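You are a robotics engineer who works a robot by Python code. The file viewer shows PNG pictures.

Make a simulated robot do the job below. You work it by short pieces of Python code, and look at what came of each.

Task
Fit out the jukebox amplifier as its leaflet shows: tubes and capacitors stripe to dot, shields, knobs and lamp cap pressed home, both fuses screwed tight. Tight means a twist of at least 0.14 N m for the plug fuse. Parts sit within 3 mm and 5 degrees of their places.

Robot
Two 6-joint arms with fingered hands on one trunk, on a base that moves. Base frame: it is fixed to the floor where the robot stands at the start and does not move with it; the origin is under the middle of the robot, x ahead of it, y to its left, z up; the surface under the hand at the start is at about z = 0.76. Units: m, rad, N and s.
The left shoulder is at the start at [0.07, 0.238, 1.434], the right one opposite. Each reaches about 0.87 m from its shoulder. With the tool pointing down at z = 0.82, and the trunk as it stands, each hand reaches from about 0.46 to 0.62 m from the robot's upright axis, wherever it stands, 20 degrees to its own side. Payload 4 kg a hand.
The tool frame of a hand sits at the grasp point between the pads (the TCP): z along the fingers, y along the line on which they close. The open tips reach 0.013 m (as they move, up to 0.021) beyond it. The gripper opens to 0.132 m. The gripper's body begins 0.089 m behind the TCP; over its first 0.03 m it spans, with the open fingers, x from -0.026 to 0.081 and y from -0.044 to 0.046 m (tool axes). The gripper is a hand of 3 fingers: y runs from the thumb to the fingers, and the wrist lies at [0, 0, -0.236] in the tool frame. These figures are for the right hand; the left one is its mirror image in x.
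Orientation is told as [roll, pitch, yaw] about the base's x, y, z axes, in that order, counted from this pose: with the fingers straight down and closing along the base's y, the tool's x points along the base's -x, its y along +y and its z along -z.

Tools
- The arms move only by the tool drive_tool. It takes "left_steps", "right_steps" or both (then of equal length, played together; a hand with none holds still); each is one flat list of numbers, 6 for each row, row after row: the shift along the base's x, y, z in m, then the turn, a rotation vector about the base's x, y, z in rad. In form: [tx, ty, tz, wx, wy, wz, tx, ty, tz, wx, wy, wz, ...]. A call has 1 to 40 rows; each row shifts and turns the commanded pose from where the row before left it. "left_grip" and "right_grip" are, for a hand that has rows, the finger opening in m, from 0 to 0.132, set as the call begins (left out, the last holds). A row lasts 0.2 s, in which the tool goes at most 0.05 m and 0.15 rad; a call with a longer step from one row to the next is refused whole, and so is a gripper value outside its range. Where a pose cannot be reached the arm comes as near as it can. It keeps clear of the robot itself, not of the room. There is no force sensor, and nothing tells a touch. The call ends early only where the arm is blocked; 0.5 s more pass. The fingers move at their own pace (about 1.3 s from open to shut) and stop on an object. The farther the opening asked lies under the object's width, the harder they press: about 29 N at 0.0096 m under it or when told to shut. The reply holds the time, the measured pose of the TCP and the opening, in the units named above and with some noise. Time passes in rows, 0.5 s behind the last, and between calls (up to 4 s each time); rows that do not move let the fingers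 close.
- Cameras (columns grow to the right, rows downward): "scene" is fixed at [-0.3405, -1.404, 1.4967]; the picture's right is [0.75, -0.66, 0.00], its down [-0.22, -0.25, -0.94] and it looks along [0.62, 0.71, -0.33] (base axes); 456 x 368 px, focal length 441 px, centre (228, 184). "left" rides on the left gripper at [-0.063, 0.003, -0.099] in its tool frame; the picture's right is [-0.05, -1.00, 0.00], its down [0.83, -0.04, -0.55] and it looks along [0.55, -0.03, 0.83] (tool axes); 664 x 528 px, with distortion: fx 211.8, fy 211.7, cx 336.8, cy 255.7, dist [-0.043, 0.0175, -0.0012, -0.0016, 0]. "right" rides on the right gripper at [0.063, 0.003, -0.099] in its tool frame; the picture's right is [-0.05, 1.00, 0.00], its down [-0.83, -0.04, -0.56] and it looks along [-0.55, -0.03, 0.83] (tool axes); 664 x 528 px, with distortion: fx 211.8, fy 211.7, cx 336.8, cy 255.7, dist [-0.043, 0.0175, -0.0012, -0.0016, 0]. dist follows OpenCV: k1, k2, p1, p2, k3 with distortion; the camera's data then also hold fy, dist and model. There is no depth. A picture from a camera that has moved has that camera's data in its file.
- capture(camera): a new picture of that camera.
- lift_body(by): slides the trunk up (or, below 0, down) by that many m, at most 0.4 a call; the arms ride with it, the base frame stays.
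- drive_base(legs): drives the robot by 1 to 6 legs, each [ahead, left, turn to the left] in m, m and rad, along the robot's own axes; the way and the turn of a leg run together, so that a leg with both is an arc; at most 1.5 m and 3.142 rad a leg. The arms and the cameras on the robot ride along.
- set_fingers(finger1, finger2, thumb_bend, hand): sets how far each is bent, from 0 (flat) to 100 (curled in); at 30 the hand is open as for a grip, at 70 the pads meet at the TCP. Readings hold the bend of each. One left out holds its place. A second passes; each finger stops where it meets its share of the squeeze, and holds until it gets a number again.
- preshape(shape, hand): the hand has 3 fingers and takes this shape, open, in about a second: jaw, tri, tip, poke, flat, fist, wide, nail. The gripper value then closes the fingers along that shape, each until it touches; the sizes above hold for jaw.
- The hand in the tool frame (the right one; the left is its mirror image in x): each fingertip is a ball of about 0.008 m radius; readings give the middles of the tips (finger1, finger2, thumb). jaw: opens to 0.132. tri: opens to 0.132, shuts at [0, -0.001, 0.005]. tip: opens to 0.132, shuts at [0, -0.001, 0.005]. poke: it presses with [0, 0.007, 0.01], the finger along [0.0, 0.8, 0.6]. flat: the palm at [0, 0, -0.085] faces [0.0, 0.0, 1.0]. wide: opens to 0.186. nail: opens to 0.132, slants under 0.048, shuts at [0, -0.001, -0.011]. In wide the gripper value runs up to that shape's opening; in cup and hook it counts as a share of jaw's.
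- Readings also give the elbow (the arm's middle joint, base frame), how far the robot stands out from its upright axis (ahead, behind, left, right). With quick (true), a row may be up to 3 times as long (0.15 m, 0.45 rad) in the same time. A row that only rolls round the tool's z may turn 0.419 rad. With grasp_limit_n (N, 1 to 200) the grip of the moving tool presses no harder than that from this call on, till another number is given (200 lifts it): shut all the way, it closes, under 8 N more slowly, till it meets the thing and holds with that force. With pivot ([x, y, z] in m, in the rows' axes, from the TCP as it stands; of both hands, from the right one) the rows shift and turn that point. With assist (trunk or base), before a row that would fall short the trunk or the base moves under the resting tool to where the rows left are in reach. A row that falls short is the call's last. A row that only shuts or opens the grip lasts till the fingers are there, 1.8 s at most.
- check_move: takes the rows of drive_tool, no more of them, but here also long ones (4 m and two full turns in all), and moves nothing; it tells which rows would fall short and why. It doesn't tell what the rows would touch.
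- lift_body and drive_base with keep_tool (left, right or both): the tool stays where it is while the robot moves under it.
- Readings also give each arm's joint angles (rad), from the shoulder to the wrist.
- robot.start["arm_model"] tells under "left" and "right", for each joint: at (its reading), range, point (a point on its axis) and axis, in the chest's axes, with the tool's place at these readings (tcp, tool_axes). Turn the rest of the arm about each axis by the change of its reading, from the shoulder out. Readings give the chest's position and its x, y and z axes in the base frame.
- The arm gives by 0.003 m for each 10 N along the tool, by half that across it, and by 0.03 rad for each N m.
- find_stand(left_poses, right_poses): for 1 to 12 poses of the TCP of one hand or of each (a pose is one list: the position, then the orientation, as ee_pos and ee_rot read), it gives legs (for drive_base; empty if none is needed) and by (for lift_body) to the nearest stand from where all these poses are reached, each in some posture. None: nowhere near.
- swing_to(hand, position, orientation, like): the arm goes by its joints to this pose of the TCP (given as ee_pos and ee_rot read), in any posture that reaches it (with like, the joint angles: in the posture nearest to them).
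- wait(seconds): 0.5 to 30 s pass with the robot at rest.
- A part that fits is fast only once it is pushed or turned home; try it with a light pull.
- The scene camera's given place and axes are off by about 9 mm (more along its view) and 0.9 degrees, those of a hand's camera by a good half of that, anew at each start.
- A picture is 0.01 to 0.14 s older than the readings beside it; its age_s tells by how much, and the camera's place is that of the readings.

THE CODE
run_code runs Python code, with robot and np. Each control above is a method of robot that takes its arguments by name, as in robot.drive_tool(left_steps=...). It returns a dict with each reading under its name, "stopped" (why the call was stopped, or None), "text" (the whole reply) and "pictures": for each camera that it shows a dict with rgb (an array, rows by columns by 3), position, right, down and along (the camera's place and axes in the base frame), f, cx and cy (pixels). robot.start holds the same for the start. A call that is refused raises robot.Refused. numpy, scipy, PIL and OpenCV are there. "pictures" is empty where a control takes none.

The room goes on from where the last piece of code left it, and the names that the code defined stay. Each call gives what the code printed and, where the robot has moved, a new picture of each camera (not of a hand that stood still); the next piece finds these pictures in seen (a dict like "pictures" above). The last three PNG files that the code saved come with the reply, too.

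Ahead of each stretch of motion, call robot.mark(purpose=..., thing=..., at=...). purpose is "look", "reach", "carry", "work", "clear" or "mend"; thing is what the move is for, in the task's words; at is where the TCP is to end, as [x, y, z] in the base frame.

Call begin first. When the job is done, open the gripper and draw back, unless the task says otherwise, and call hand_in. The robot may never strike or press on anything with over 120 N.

Request:
begin()

```text
The code runs in /workdir/runs/start0.
clock: 0.0
left_ee_pos: [0.601, 0.1557, 1.089]
left_ee_rot: [-0.002, 0.001, 0.0]
left_gripper_width: 0.132
left_shape: jaw
left_bend: [30.0, 30.0, 30.0]
left_fingertips: [[-0.0115, 0.074, 0.0053], [0.0121, 0.0747, 0.0047], [0.0001, -0.0756, 0.0049]]
left_joint angles: [0.723, -0.187, 0.0, 1.29, -0.155, -2.014, 1.628]
left_elbow: [0.3019, 0.1815, 1.217]
right_ee_pos: [0.5063, -0.3591, 1.0028]
right_ee_rot: [0.0, 0.002, -0.001]
right_gripper_width: 0.132
right_shape: jaw
right_bend: [30.0, 30.0, 30.0]
right_fingertips: [[0.0113, 0.074, 0.0054], [-0.0119, 0.0742, 0.005], [-0.0001, -0.0753, 0.0041]]
right_joint angles: [0.333, 0.356, 0.0, 1.583, 0.356, -1.915, -1.567]
right_elbow: [0.1972, -0.3488, 1.1589]
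trunk travel left (down, up): [-0.88, 0.06]
robot x, y, heading: [-0.0022, -0.003, 0.002]
stands out: [0.689, 0.235, 0.301, 0.445]
chest position: [0.0052, -0.0004, 1.4338]
chest axes: [[1.0, 0.0, -0.003], [0.0, 1.0, 0.0007], [0.003, -0.0007, 1.0]]
at 0 s; pictures: scene, right, left
```

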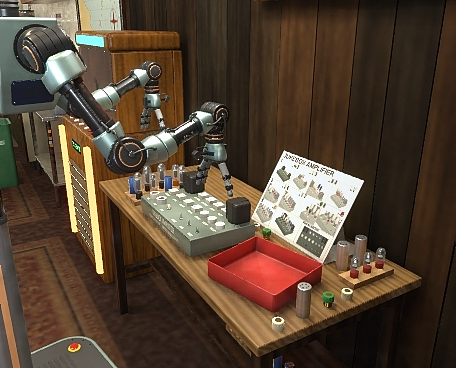

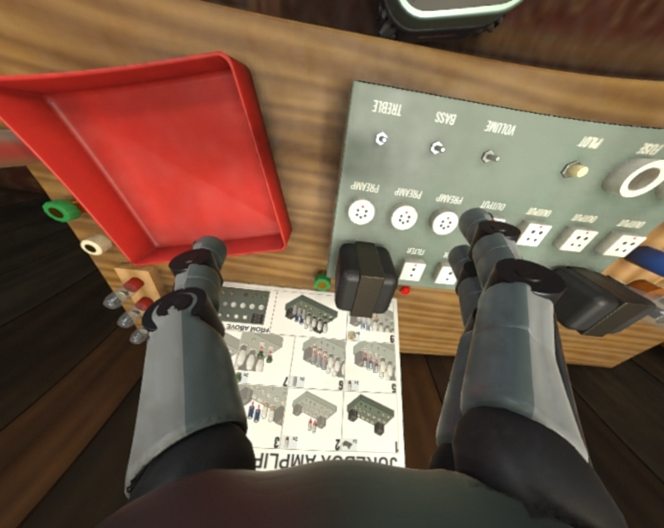

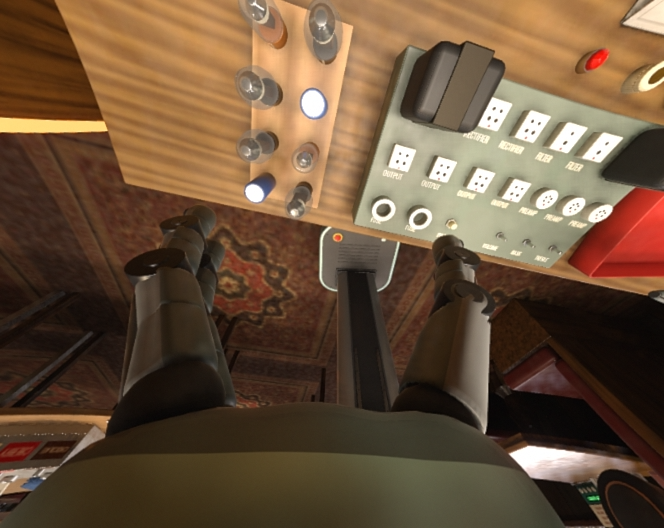

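```python
import numpy as np, cv2, os, json
from PIL import Image
S=robot.start
print(S.keys())
for k,v in S['pictures'].items():
    print(k,{a:(b if a!='rgb' else b.shape) for a,b in v.items()})
print(S['arm_model'])
def up(img,box,s,name,rot=False):
    x0,y0,x1,y1=box
    im=cv2.resize(img[y0:y1,x0:x1],None,fx=s,fy=s,interpolation=cv2.INTER_CUBIC)
    if rot: im=im[::-1,::-1]
    Image.fromarray(np.ascontiguousarray(im)).save(name)
P=S['pictures']
up(P['scene']['rgb'],(90,130,430,368),4,'a.png')
up(P['right']['rgb'],(190,270,420,480),5,'b.png',True)
up(P['left']['rgb'],(200,0,664,290),3,'c.png')
print(os.getcwd(), os.listdir('.'))
```

```text
dict_keys(['stopped', 'text', 'clock', 'left_ee_pos', 'left_ee_rot', 'left_gripper_width', 'left_shape', 'left_bend', 'left_fingertips', 'left_joint angles', 'left_elbow', 'right_ee_pos', 'right_ee_rot', 'right_gripper_width', 'right_shape', 'right_bend', 'right_fingertips', 'right_joint angles', 'right_elbow', 'trunk travel left (down, up)', 'robot x, y, heading', 'stands out', 'chest position', 'chest axes', 'pictures', 'arm_model'])
scene {'position': array([-0.3405, -1.404 ,  1.4967]), 'right': array([ 0.7517, -0.6595,  0.    ]), 'down': array([-0.2166, -0.2469, -0.9445]), 'along': array([ 0.6229,  0.71  , -0.3285]), 'f': 440.9, 'cx': 228.0, 'cy': 184.0, 'age_s': 0.049, 'rgb': (368, 456, 3)}
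right {'position': array([ 0.4447, -0.3564,  1.1018]), 'right': array([ 5.090e-02,  9.987e-01, -2.000e-04]), 'down': array([ 0.8315, -0.0423,  0.554 ]), 'along': array([ 0.5532, -0.0283, -0.8325]), 'f': 211.8, 'cx': 336.8, 'cy': 255.7, 'fy': 211.7, 'dist': array([-0.043 ,  0.0175, -0.0012, -0.0016,  0.    ]), 'model': 'radial', 'age_s': 0.035, 'rgb': (528, 664, 3)}
left {'position': array([0.6643, 0.16  , 1.1887]), 'right': array([ 0.0521, -0.9986, -0.001 ]), 'down': array([-0.8298, -0.0438,  0.5563]), 'along': array([-0.5556, -0.0281, -0.831 ]), 'f': 211.8, 'cx': 336.8, 'cy': 255.7, 'fy': 211.7, 'dist': array([-0.043 ,  0.0175, -0.0012, -0.0016,  0.    ]), 'model': 'radial', 'age_s': 0.053, 'rgb': (528, 664, 3)}
{'left': {'at': [0.72239, -0.18675, 0.0, 1.2891, -0.15481, -2.01376, 1.62874], 'range': [[-1.15192, 2.96706], [-0.40143, 2.56563], [0.0, 0.0], [0.03491, 2.51327], [-2.86234, 2.86234], [-2.00713, 2.00713], [-3.00197, 3.00197]], 'point': [[0.0657, 0.1689, 0.0005], [0.0657, 0.2387, 0.0005], [0.1284, 0.2208, -0.0702], [0.2971, 0.179, -0.2153], [0.4004, 0.1685, -0.1983], [0.5935, 0.1575, -0.1054], [0.5938, 0.1574, -0.1604]], 'axis': [[0.0, -1.0, 0.0007], [0.7483, 0.0005, 0.6634], [0.0, 0.0, 0.0], [-0.1232, -0.9825, 0.1397], [-0.9, 0.0513, -0.4329], [-0.0572, -0.9984, 0.0007], [-0.0048, 0.0009, 1.0]], 'slides': [False, False, False, False, False, False, False], 'tcp': [0.5946, 0.1572, -0.3417], 'tool_axes': [[-1.0, -0.0007, -0.0048], [-0.0007, 1.0, -0.0009], [0.0048, -0.0009, -1.0]]}, 'right': {'at': [0.33423, 0.35552, 0.0, 1.58249, 0.35675, -1.9141, -1.56696], 'range': [[-1.15192, 2.96706], [-0.40143, 2.56563], [0.0, 0.0], [0.03491, 2.51327], [-2.86234, 2.86234], [-2.00713, 2.00713], [-3.00197, 3.00197]], 'point': [[0.0657, -0.1669, 0.0008], [0.0657, -0.2367, 0.0008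], [0.0956, -0.2702, -0.0842], [0.1934, -0.3484, -0.2728], [0.2979, -0.3584, -0.2647], [0.4995, -0.3575, -0.1915], [0.4998, -0.3575, -0.2465]], 'axis': [[0.0, -1.0, 0.0007], [-0.9437, -0.0002, -0.3308], [0.0, 0.0, 0.0], [-0.1151, -0.9372, 0.3291], [0.94, 0.0043, 0.3411], [0.0042, -1.0, 0.0009], [0.0047, -0.0009, -1.0]], 'slides': [False, False, False, False, False, False, False], 'tcp': [0.5007, -0.3577, -0.4279], 'tool_axes': [[-1.0, -0.0004, -0.0047], [-0.0004, 1.0, -0.0009], [0.0047, -0.0009, -1.0]]}}
/workdir/runs/start0 ['now.json', '.link', '.new', 'a.png', '.mark', 'c.png', '.shown', 'printed.txt', 'pics', 'b.png']
at 0 s; pictures: a.png, b.png, c.png
```

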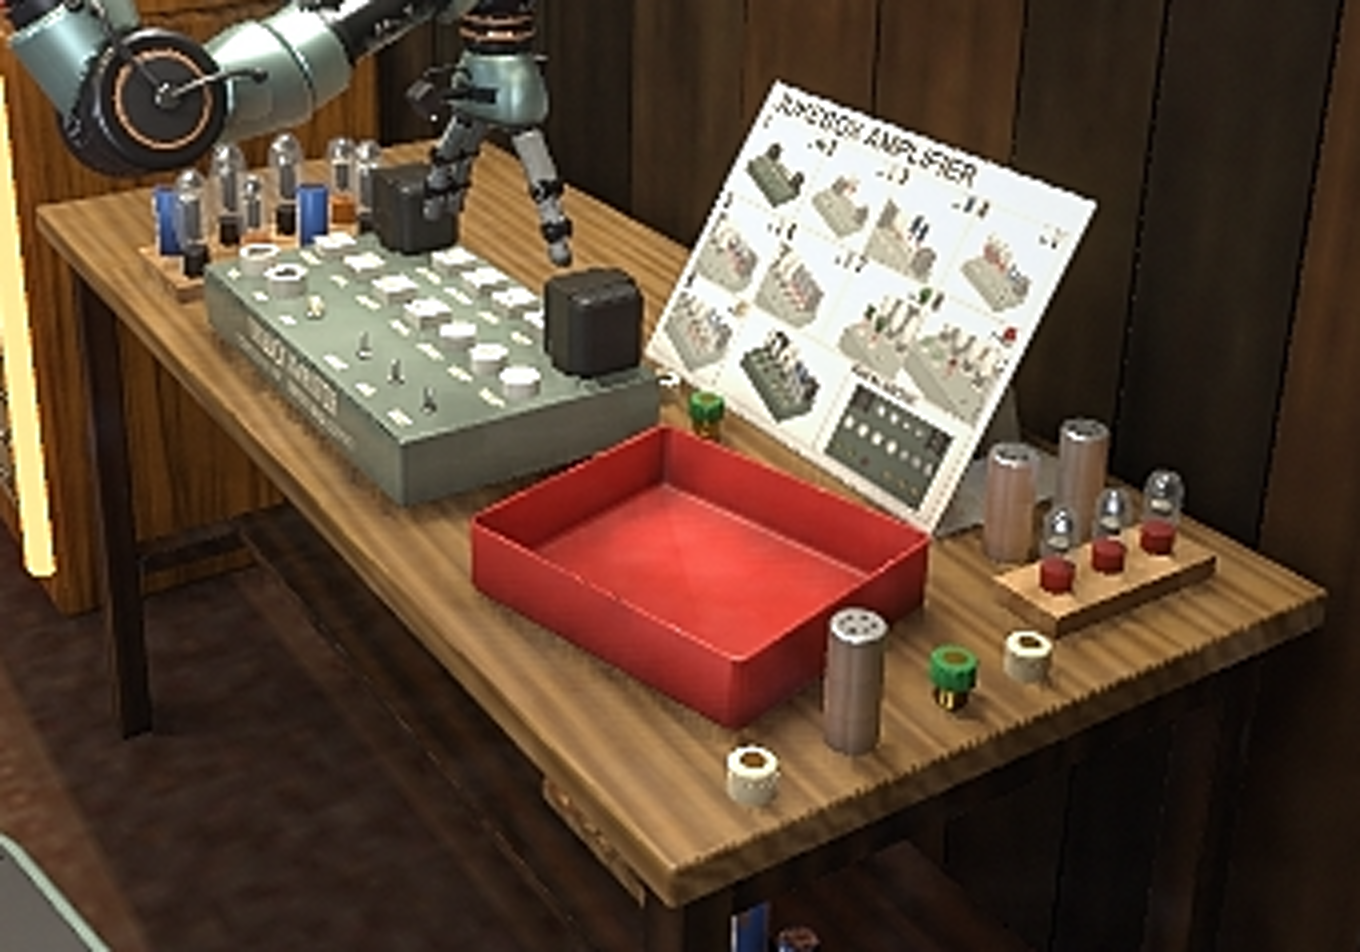

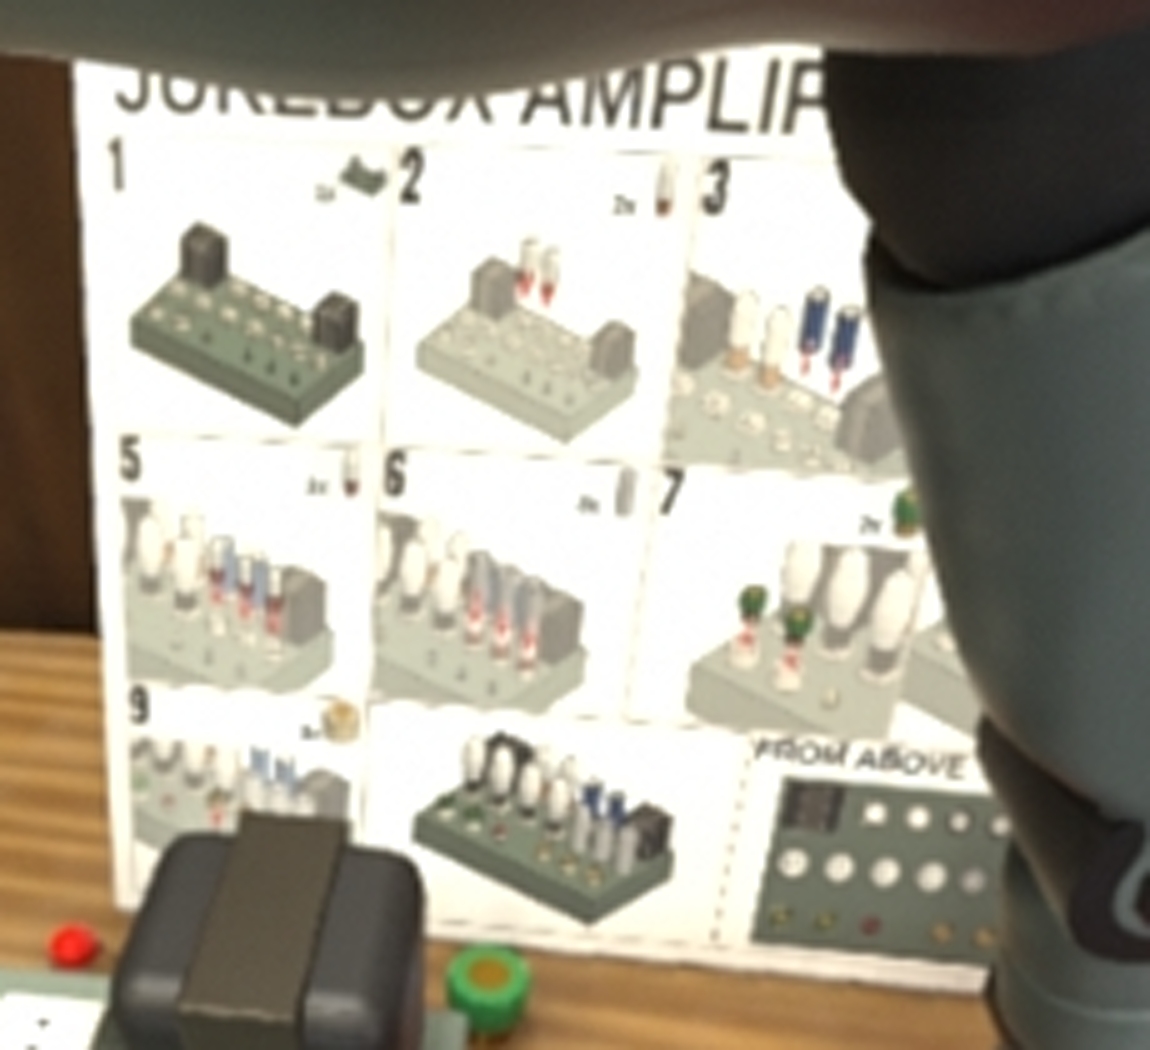

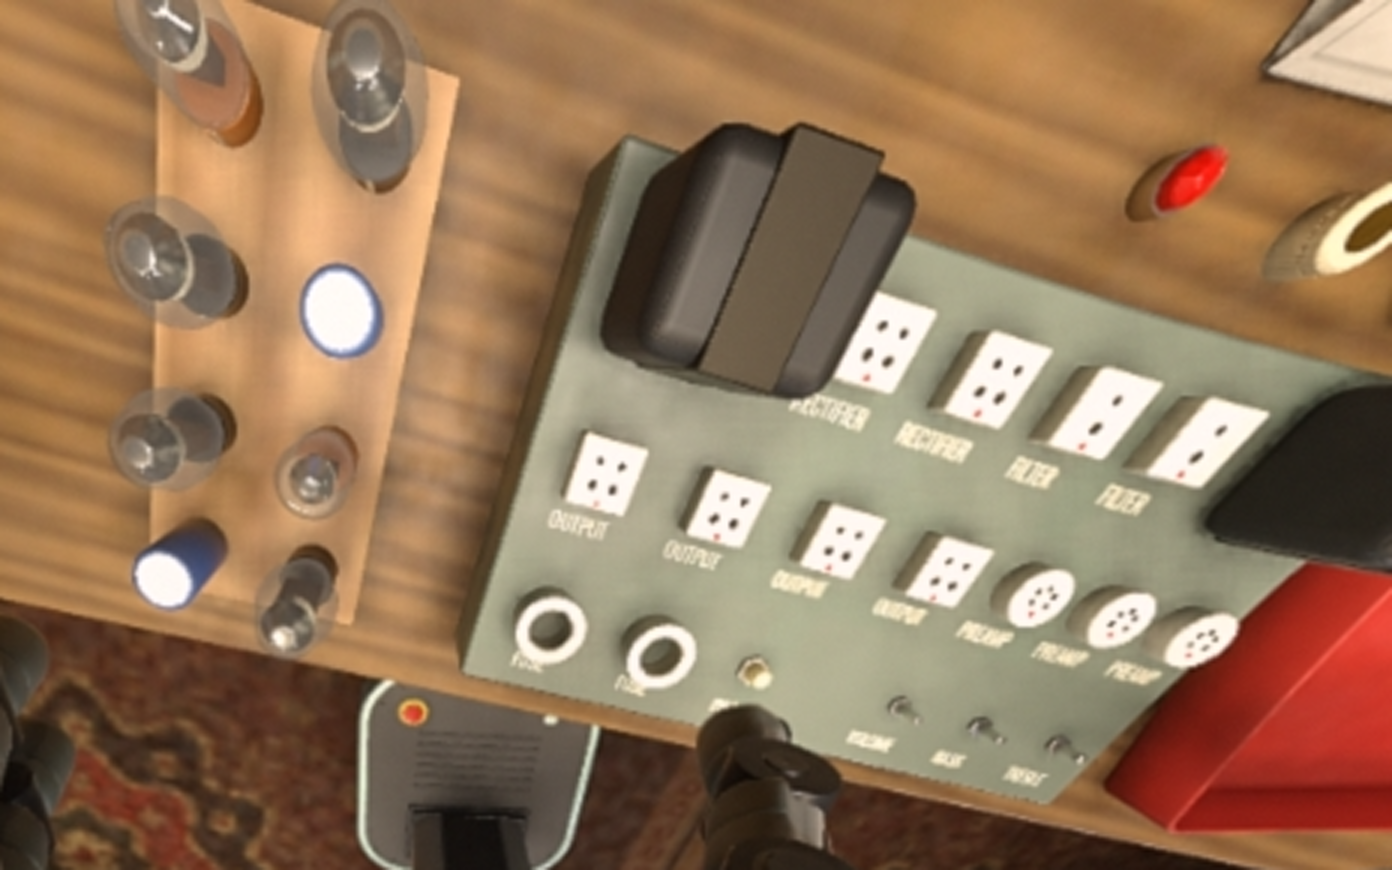

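```python
import time
from scipy.spatial.transform import Rotation as Rot
def camR(c): return np.array([c['right'],c['down'],c['along']]).T   # cam->base
def camK(c): return np.array([[c['f'],0,c['cx']],[0,c.get('fy',c['f']),c['cy']],[0,0,1.]])
def camD(c): return np.array(c.get('dist',np.zeros(5)),float)
def proj(c,X):
    X=np.asarray(X,float); sh=X.shape[:-1]
    p=(X.reshape(-1,3)-c['position'])@camR(c)
    z=np.where(p[:,2]>1e-4,p[:,2],np.nan)
    x=p[:,0]/z;y=p[:,1]/z;k1,k2,p1,p2,k3=camD(c);r2=x*x+y*y
    g=1+k1*r2+k2*r2*r2
    xd=x*g+2*p1*x*y+p2*(r2+2*x*x); yd=y*g+p1*(r2+2*y*y)+2*p2*x*y
    return np.stack([c['f']*xd+c['cx'],c.get('fy',c['f'])*yd+c['cy']],-1).reshape(*sh,2)
def ray(c,uv):
    uv=np.asarray(uv,float);sh=uv.shape[:-1]
    q=cv2.undistortPointsIter(uv.reshape(-1,1,2),camK(c),camD(c),None,None,(3,100,1e-10)).reshape(-1,2)
    d=np.c_[q,np.ones(len(q))]@camR(c).T
    d/=np.linalg.norm(d,axis=1,keepdims=True)
    return d.reshape(*sh,3)
def hit(c,uv,z):
    d=ray(c,uv); t=(z-c['position'][2])/d[...,2]
    return c['position']+d*t[...,None]
def tri(obs):
    A=np.zeros((3,3));b=np.zeros(3)
    for c,uv in obs:
        d=ray(c,uv);M=np.eye(3)-np.outer(d,d);A+=M;b+=M@c['position']
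    X=np.linalg.solve(A,b)
    return X,[np.round(proj(c,X)-uv,1) for c,uv in obs]
def save(im,name): Image.fromarray(np.ascontiguousarray(np.clip(im,0,255).astype(np.uint8))).save(name)
def plane_view(c,o,ex,ey,w,h,res):
    # picture of plane: origin o top-left, ex right, ey down
    u,v=np.meshgrid(np.arange(int(w/res))*res,np.arange(int(h/res))*res)
    X=np.array(o)+u[...,None]*np.array(ex)+v[...,None]*np.array(ey)
    m=np.nan_to_num(proj(c,X),nan=-10).astype(np.float32)
    return cv2.remap(c['rgb'],m[...,0],m[...,1],cv2.INTER_CUBIC)
def top(c,x0,x1,y0,y1,z,res,grid=0.05):
    im=np.clip(plane_view(c,[x1,y1,z],[0,-1,0],[-1,0,0],y1-y0,x1-x0,res),0,255).astype(np.uint8).copy()
    if grid:
        for x in np.arange(np.ceil(x0/grid)*grid,x1,grid):
            r=int(round((x1-x)/res)); cv2.line(im,(0,r),(12,r),(0,255,255),1); cv2.putText(im,'%.3f'%x,(14,r+4),0,0.4,(0,255,255),1)
        for y in np.arange(np.ceil(y0/grid)*grid,y1,grid):
            r=int(round((y1-y)/res)); cv2.line(im,(r,0),(r,12),(0,255,255),1); cv2.putText(im,'%.3f'%y,(r-20,24),0,0.4,(0,255,255),1)
    return im
def cap(name,n=6):
    L=[robot.capture(camera=name)['pictures'][name] for i in range(n)]
    c=dict(L[0]); c['rgb']=np.mean([l['rgb'].astype(np.float32) for l in L],0)
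    for k in ['position','right','down','along']: c[k]=np.mean([l[k] for l in L],0)
    U,_,Vt=np.linalg.svd(camR(c));R=U@Vt;c['right'],c['down'],c['along']=R.T
    c['all']=[(l['position'],l['along']) for l in L]
    return c
r=robot.capture(camera='right'); print(r.keys()); print(r['text'])
t=time.time()
C0={k:cap(k,8) for k in ['scene','left','right']}
print(time.time()-t)
print(C0['right']['all'])
save(top(C0['left'],0.3,0.85,-0.45,0.4,0.80,0.0007),'a.png')
save(top(C0['right'],0.3,0.85,-0.85,0.1,0.80,0.0007),'b.png')
```

```text
dict_keys(['stopped', 'text', 'taken', 'pictures'])
taken
20.704062938690186
[(array([ 0.4447, -0.3564,  1.1018]), array([ 0.5532, -0.0283, -0.8325])), (array([ 0.4447, -0.3564,  1.1018]), array([ 0.5532, -0.0283, -0.8325])), (array([ 0.4447, -0.3564,  1.1018]), array([ 0.5532, -0.0283, -0.8325])), (array([ 0.4447, -0.3564,  1.1018]), array([ 0.5532, -0.0283, -0.8325])), (array([ 0.4447, -0.3564,  1.1018]), array([ 0.5532, -0.0283, -0.8325])), (array([ 0.4447, -0.3564,  1.1018]), array([ 0.5532, -0.0283, -0.8325])), (array([ 0.4447, -0.3564,  1.1018]), array([ 0.5532, -0.0283, -0.8325])), (array([ 0.4447, -0.3564,  1.1018]), array([ 0.5532, -0.0283, -0.8325]))]
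at 0 s; pictures: a.png, b.png
```

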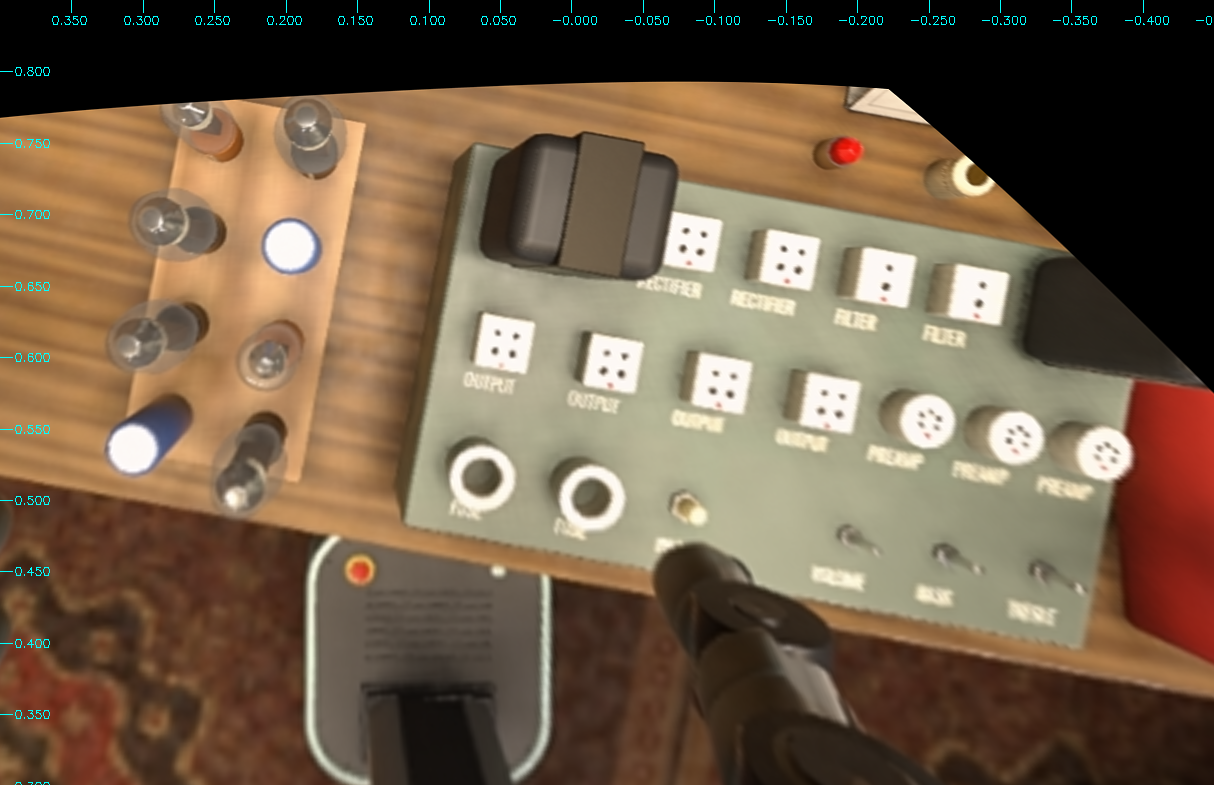

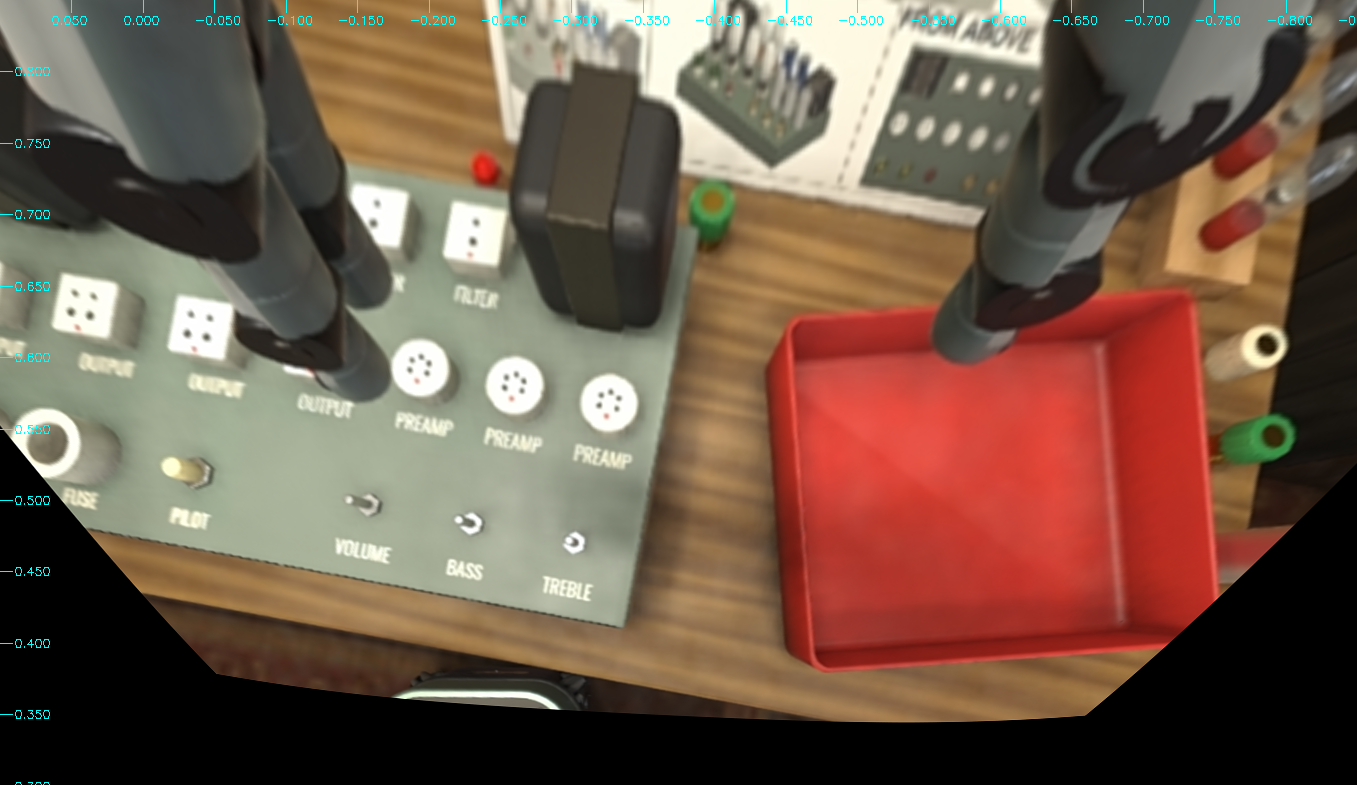

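```python
a=robot.capture(camera='right')['pictures']['right']['rgb'].astype(float);b=robot.capture(camera='right')['pictures']['right']['rgb'].astype(float)
print(np.std(a-b))
def zoom(c,box,s,name=None,step=10,rot=False,gain=1.0,gamma=1.0):
    img=c['rgb'] if isinstance(c,dict) else c
    x0,y0,x1,y1=[int(round(v)) for v in box]
    M=np.array([[s,0,-x0*s],[0,s,-y0*s]],float)
    im=cv2.warpAffine(img.astype(np.float32),M,(int((x1-x0)*s),int((y1-y0)*s)),flags=cv2.INTER_CUBIC)
    im=255*np.clip(im*gain/255,0,1)**gamma
    im=im.astype(np.uint8)
    if rot: im=im[::-1,::-1]
    im=np.ascontiguousarray(im)
    H,W=im.shape[:2]
    if step:
        for x in range((x0//step+1)*step,x1,step):
            p=int((x-x0)*s); p=W-1-p if rot else p
            cv2.line(im,(p,0),(p,7),(0,255,255),1); cv2.putText(im,str(x),(p-12,18),0,0.36,(0,255,255),1)
        for y in range((y0//step+1)*step,y1,step):
            p=int((y-y0)*s); p=H-1-p if rot else p
            cv2.line(im,(0,p),(7,p),(0,255,255),1); cv2.putText(im,str(y),(9,p+4),0,0.36,(0,255,255),1)
    if name: save(im,name)
    return im
zoom(C0['left'],(220,0,380,230),5,'a.png')
zoom(C0['scene'],(120,150,270,265),9,'b.png')
zoom(C0['scene'],(260,220,410,345),9,'c.png')
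```

```text
4.755668071334262
at 0 s; pictures: a.png, b.png, c.png
```

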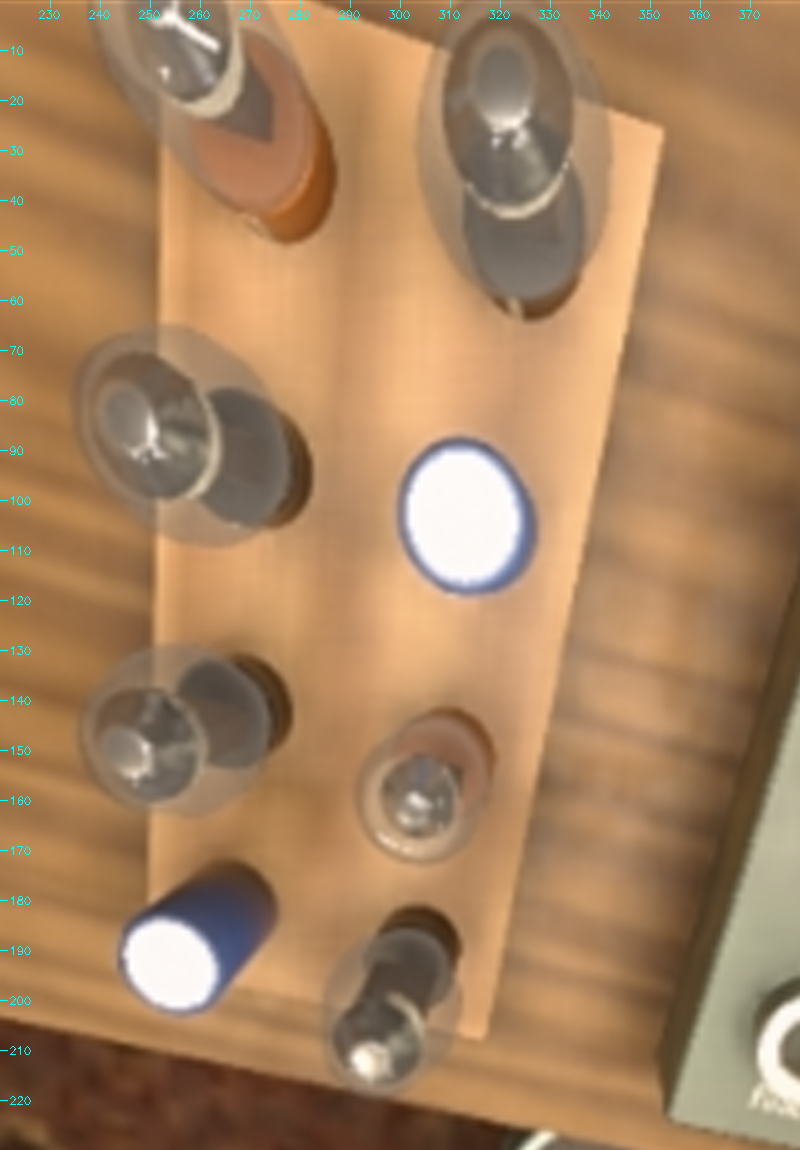

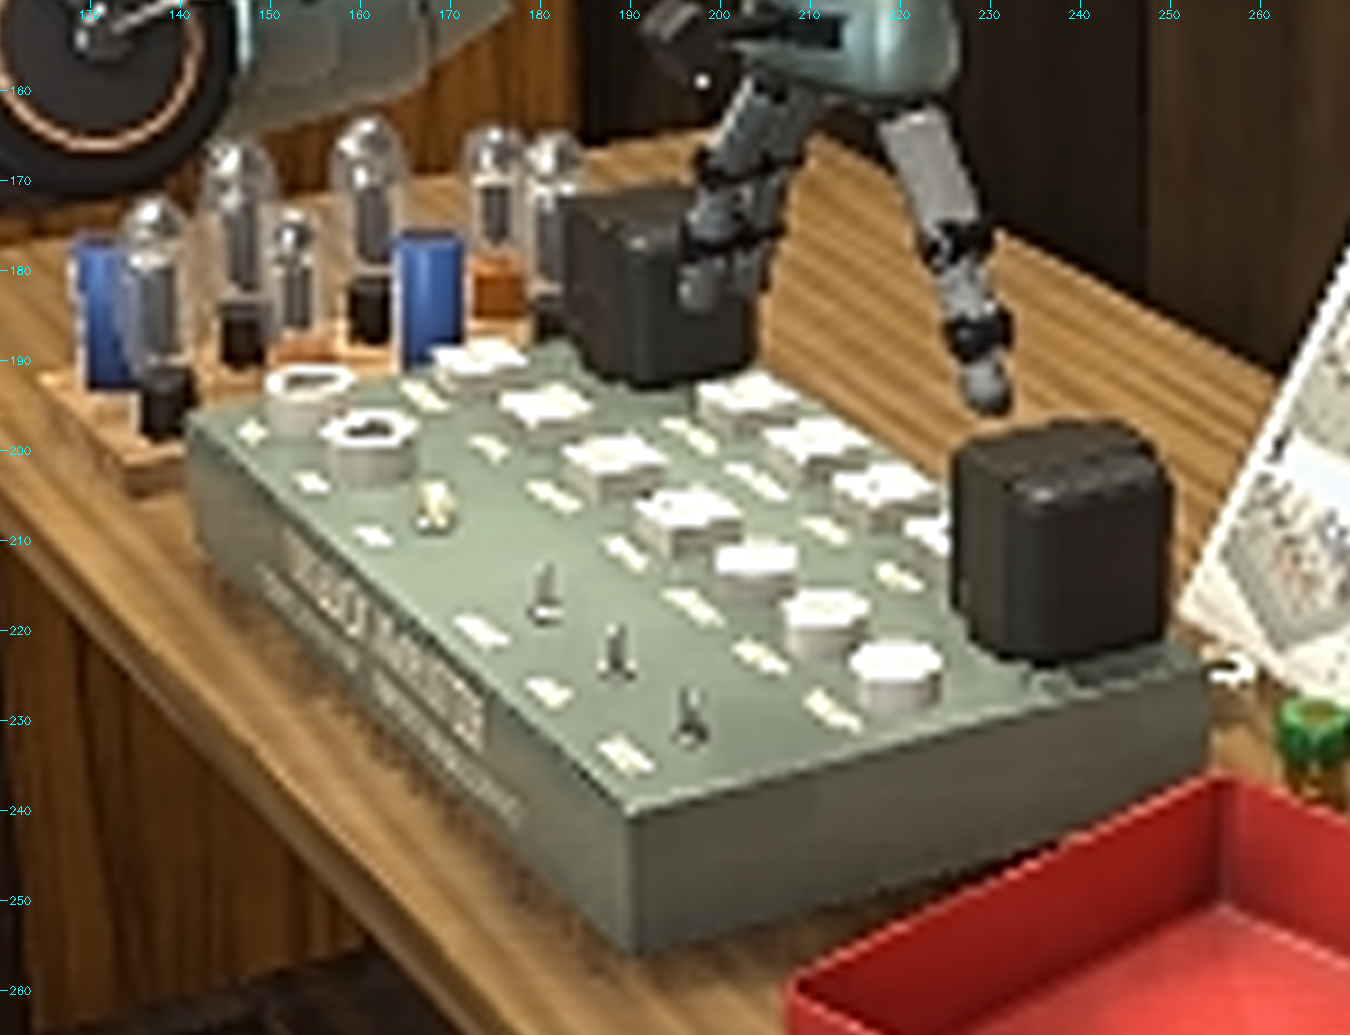

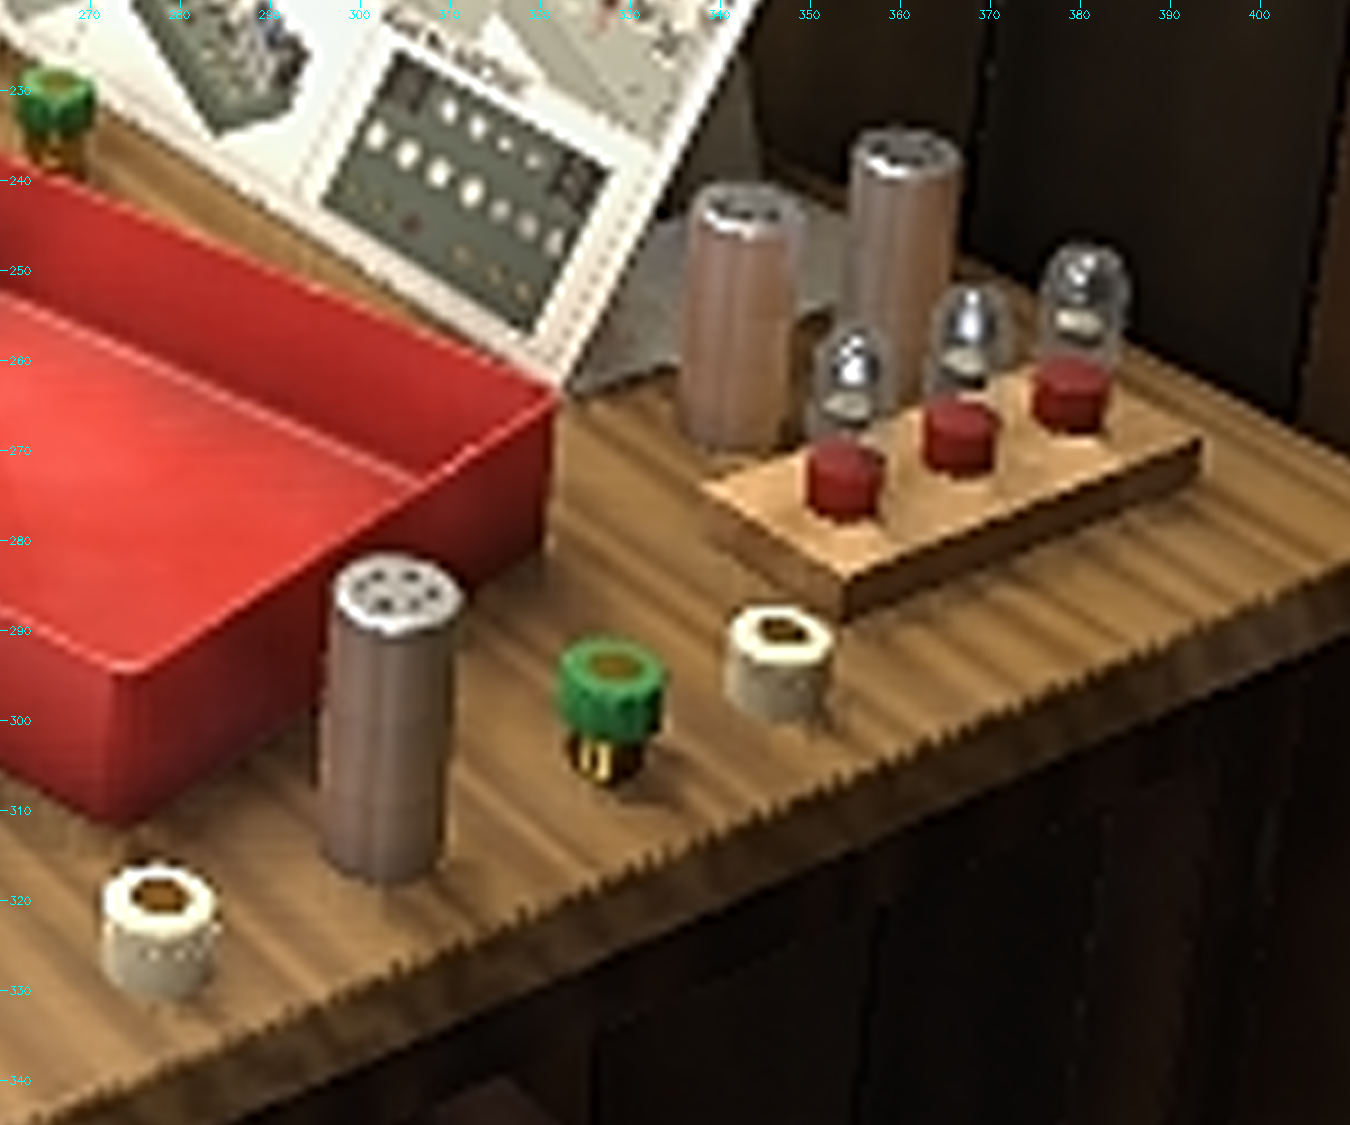

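```python
zoom(C0['left'],(350,80,630,280),5,'a.png')
zoom(C0['right'],(320,70,664,300),4,'b.png',rot=True)
```

```text
at 0 s; pictures: a.png, b.png
```

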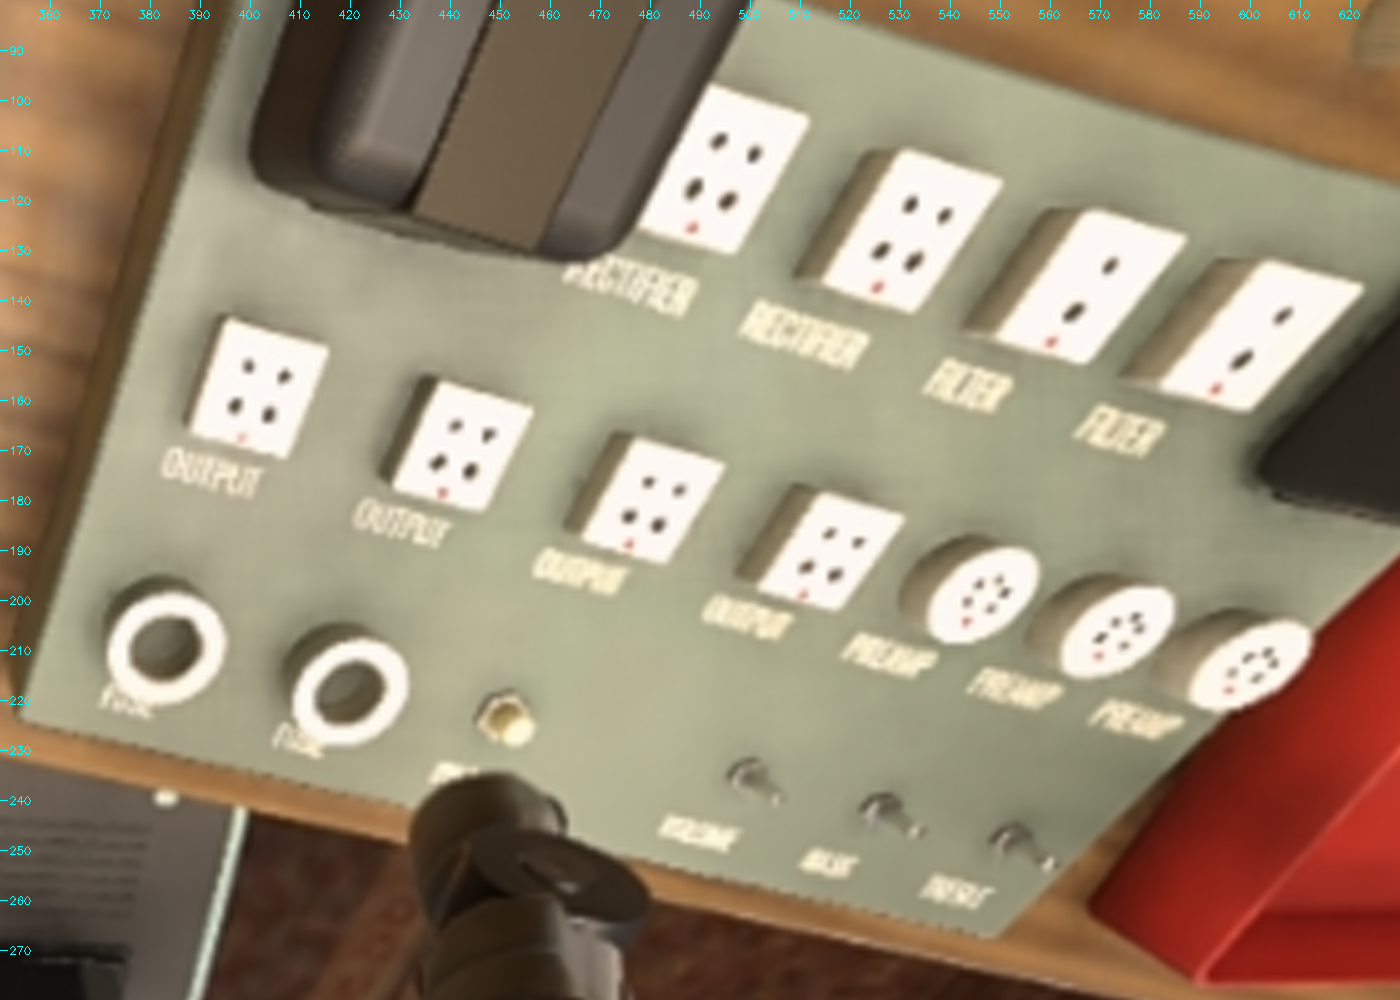

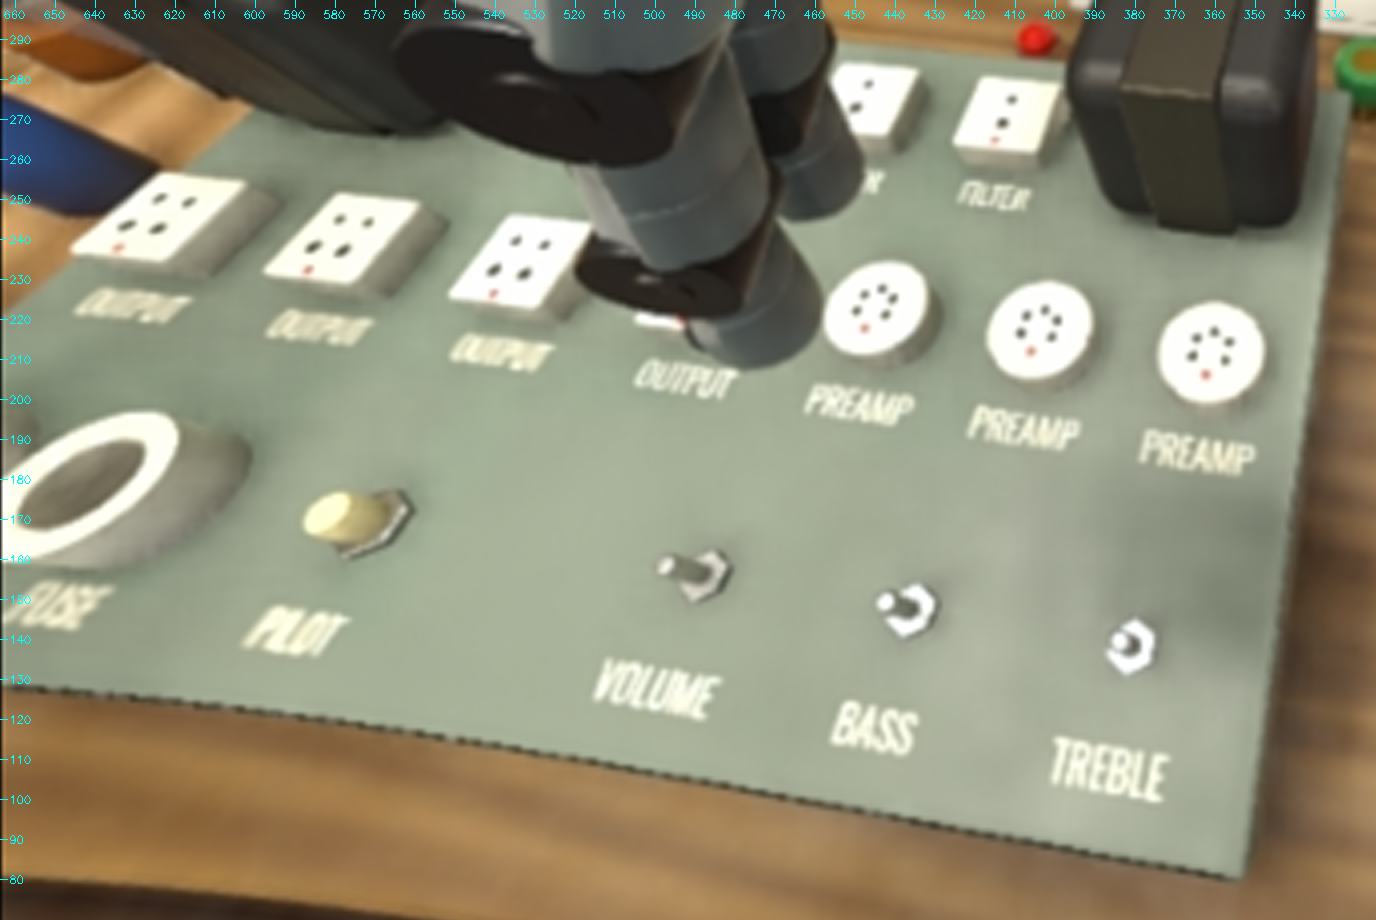

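```python
def L_(px,py): return np.array([350+px/5,80+py/5])
def R_(px,py): return np.array([320+(1375-px)/4,70+(919-py)/4])
def S_(px,py): return np.array([120+px/9,150+py/9])
def S2(px,py): return np.array([260+px/9,220+py/9])
l,r,s=C0['left'],C0['right'],C0['scene']
pairs={'o1dot':(L_(242,438),R_(118,247)),'o2dot':(L_(443,492),R_(308,270)),'o3dot':(L_(629,544),R_(493,294)),
'p1dot':(L_(967,622),R_(865,328)),'p2dot':(L_(1098,656),R_(1031,351)),'p3dot':(L_(1229,690),R_(1206,375)),'f2dot':(L_(1216,389),R_(995,140)),
'corner':(L_(995,938),R_(1243,880)),'treb':(L_(1048,861),R_(1120,641)),'bass':(L_(914,829),R_(885,602)),'vol':(L_(778,797),R_(666,566)),'pilot':(L_(517,729),R_(328,514)),'fuse2':(L_(350,691),R_(83,485))}
for k,(a,b) in pairs.items():
    X,e=tri([(l,a),(r,b)]);print(k,X.round(4),e, proj(s,X).round(1))
def LR(px,py): return np.array([220+px/5,py/5])
for k,a,b in [('cap1',LR(468,516),S_(430,235)),('cap2',LR(170,965),S_(108,240)),('o_fr',LR(370,1060),S_(157,197)),('rect_a',LR(418,800),S_(296,212)),('o3l',LR(125,750),S_(238,138)),('o2l',LR(122,412),S_(368,119)),('o_br',LR(502,82),S_(552,133))]:
    X,e=tri([(l,a),(s,b)]);print(k,X.round(4),e)
print(hit(s,S_(636,955),0.76),hit(s,S_(636,815),0.815))
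for k,a in [('knobA',S2(158,980)),('shieldA',S2(382,862)),('fuseA',S2(606,768)),('knobB',S2(778,700)),('shieldB',S2(733,432)),('shieldC',S2(895,375))]:
    print(k,hit(s,a,0.76).round(3))
for a in [S2(845,503),S2(960,460),S2(1070,418)]: print(hit(s,a,0.78).round(3))
zoom(r,(0,140,180,360),5,'a.png',rot=True)
```

```text
o1dot [0.6056 0.06   0.843 ] [array([ 1.4, -2.3]), array([ 3.5, -2.2])] [167.2 196.2]
o2dot [ 0.593  -0.0085  0.8418] [array([ 1.5, -2.1]), array([ 2.6, -2.2])] [174.1 201.7]
o3dot [ 0.5804 -0.0773  0.8404] [array([ 1.9, -2.1]), array([ 2.3, -2.5])] [181.5 207.7]
p1dot [ 0.5611 -0.2115  0.8389] [array([ 3. , -2.1]), array([ 2. , -3.3])] [198.5 219.7]
p2dot [ 0.5508 -0.2684  0.8375] [array([ 3.4, -2. ]), array([ 1.8, -3.5])] [205.9 225.7]
p3dot [ 0.54   -0.3263  0.8368] [array([ 3.9, -1.9]), array([ 1.6, -3.7])] [213.9 232. ]
f2dot [ 0.6365 -0.244   0.8389] [array([ 5.3, -2.8]), array([ 1.5, -3.1])] [219.8 217. ]
corner [ 0.41   -0.3364  0.8161] [array([ 0.9, -0.9]), array([ 0.9, -3. ])] [185.4 249.9]
treb [ 0.4652 -0.3043  0.8388] [array([ 1.7, -1.3]), array([ 1.5, -3.3])] [192.8 235.6]
bass [ 0.4779 -0.2377  0.8407] [array([ 1.4, -1.3]), array([ 1.7, -2.9])] [184.3 227.8]
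vol [ 0.4898 -0.1731  0.8428] [array([ 1.1, -1.2]), array([ 1.9, -2.4])] [176.5 220.7]
pilot [ 0.5105 -0.063   0.8395] [array([ 0.8, -1.3]), array([ 2.5, -2.1])] [164.5 211.3]
fuse2 [0.5233 0.0055 0.8445] [array([ 0.6, -1.1]), array([ 2.8, -1.8])] [157.5 204.3]
cap1 [0.6829 0.1832 0.8841] [array([ 4.2, -7.4]), array([-2.,  0.])]
cap2 [0.5647 0.2747 0.885 ] [array([ 0.3, -0.4]), array([-0.1, -0.1])]
o_fr [0.556  0.2098 0.925 ] [array([ 0.8, -1.2]), array([-0.4, -0.2])]
rect_a [0.62   0.1959 0.9074] [array([ 2.2, -3.3]), array([-1.1, -0.2])]
o3l [0.6295 0.259  0.9288] [array([ 1.4, -2.3]), array([-0.6, -0.2])]
o2l [0.6929 0.2466 0.9287] [array([ 3.3, -7.2]), array([-1.5, -0.1])]
o_br [0.7468 0.1718 0.924 ] [array([  7.3, -18.8]), array([-2.6,  0.6])]
[ 0.45854289 -0.29738722  0.76      ] [ 0.46527487 -0.29090378  0.815     ]
knobA [ 0.393 -0.764  0.76 ]
shieldA [ 0.486 -0.771  0.76 ]
fuseA [ 0.577 -0.786  0.76 ]
knobB [ 0.649 -0.8    0.76 ]
shieldB [ 0.783 -0.689  0.76 ]
shieldC [ 0.864 -0.704  0.76 ]
[ 0.741 -0.762  0.78 ]
[ 0.796 -0.773  0.78 ]
[ 0.851 -0.782  0.78 ]
at 0 s; pictures: a.png
```

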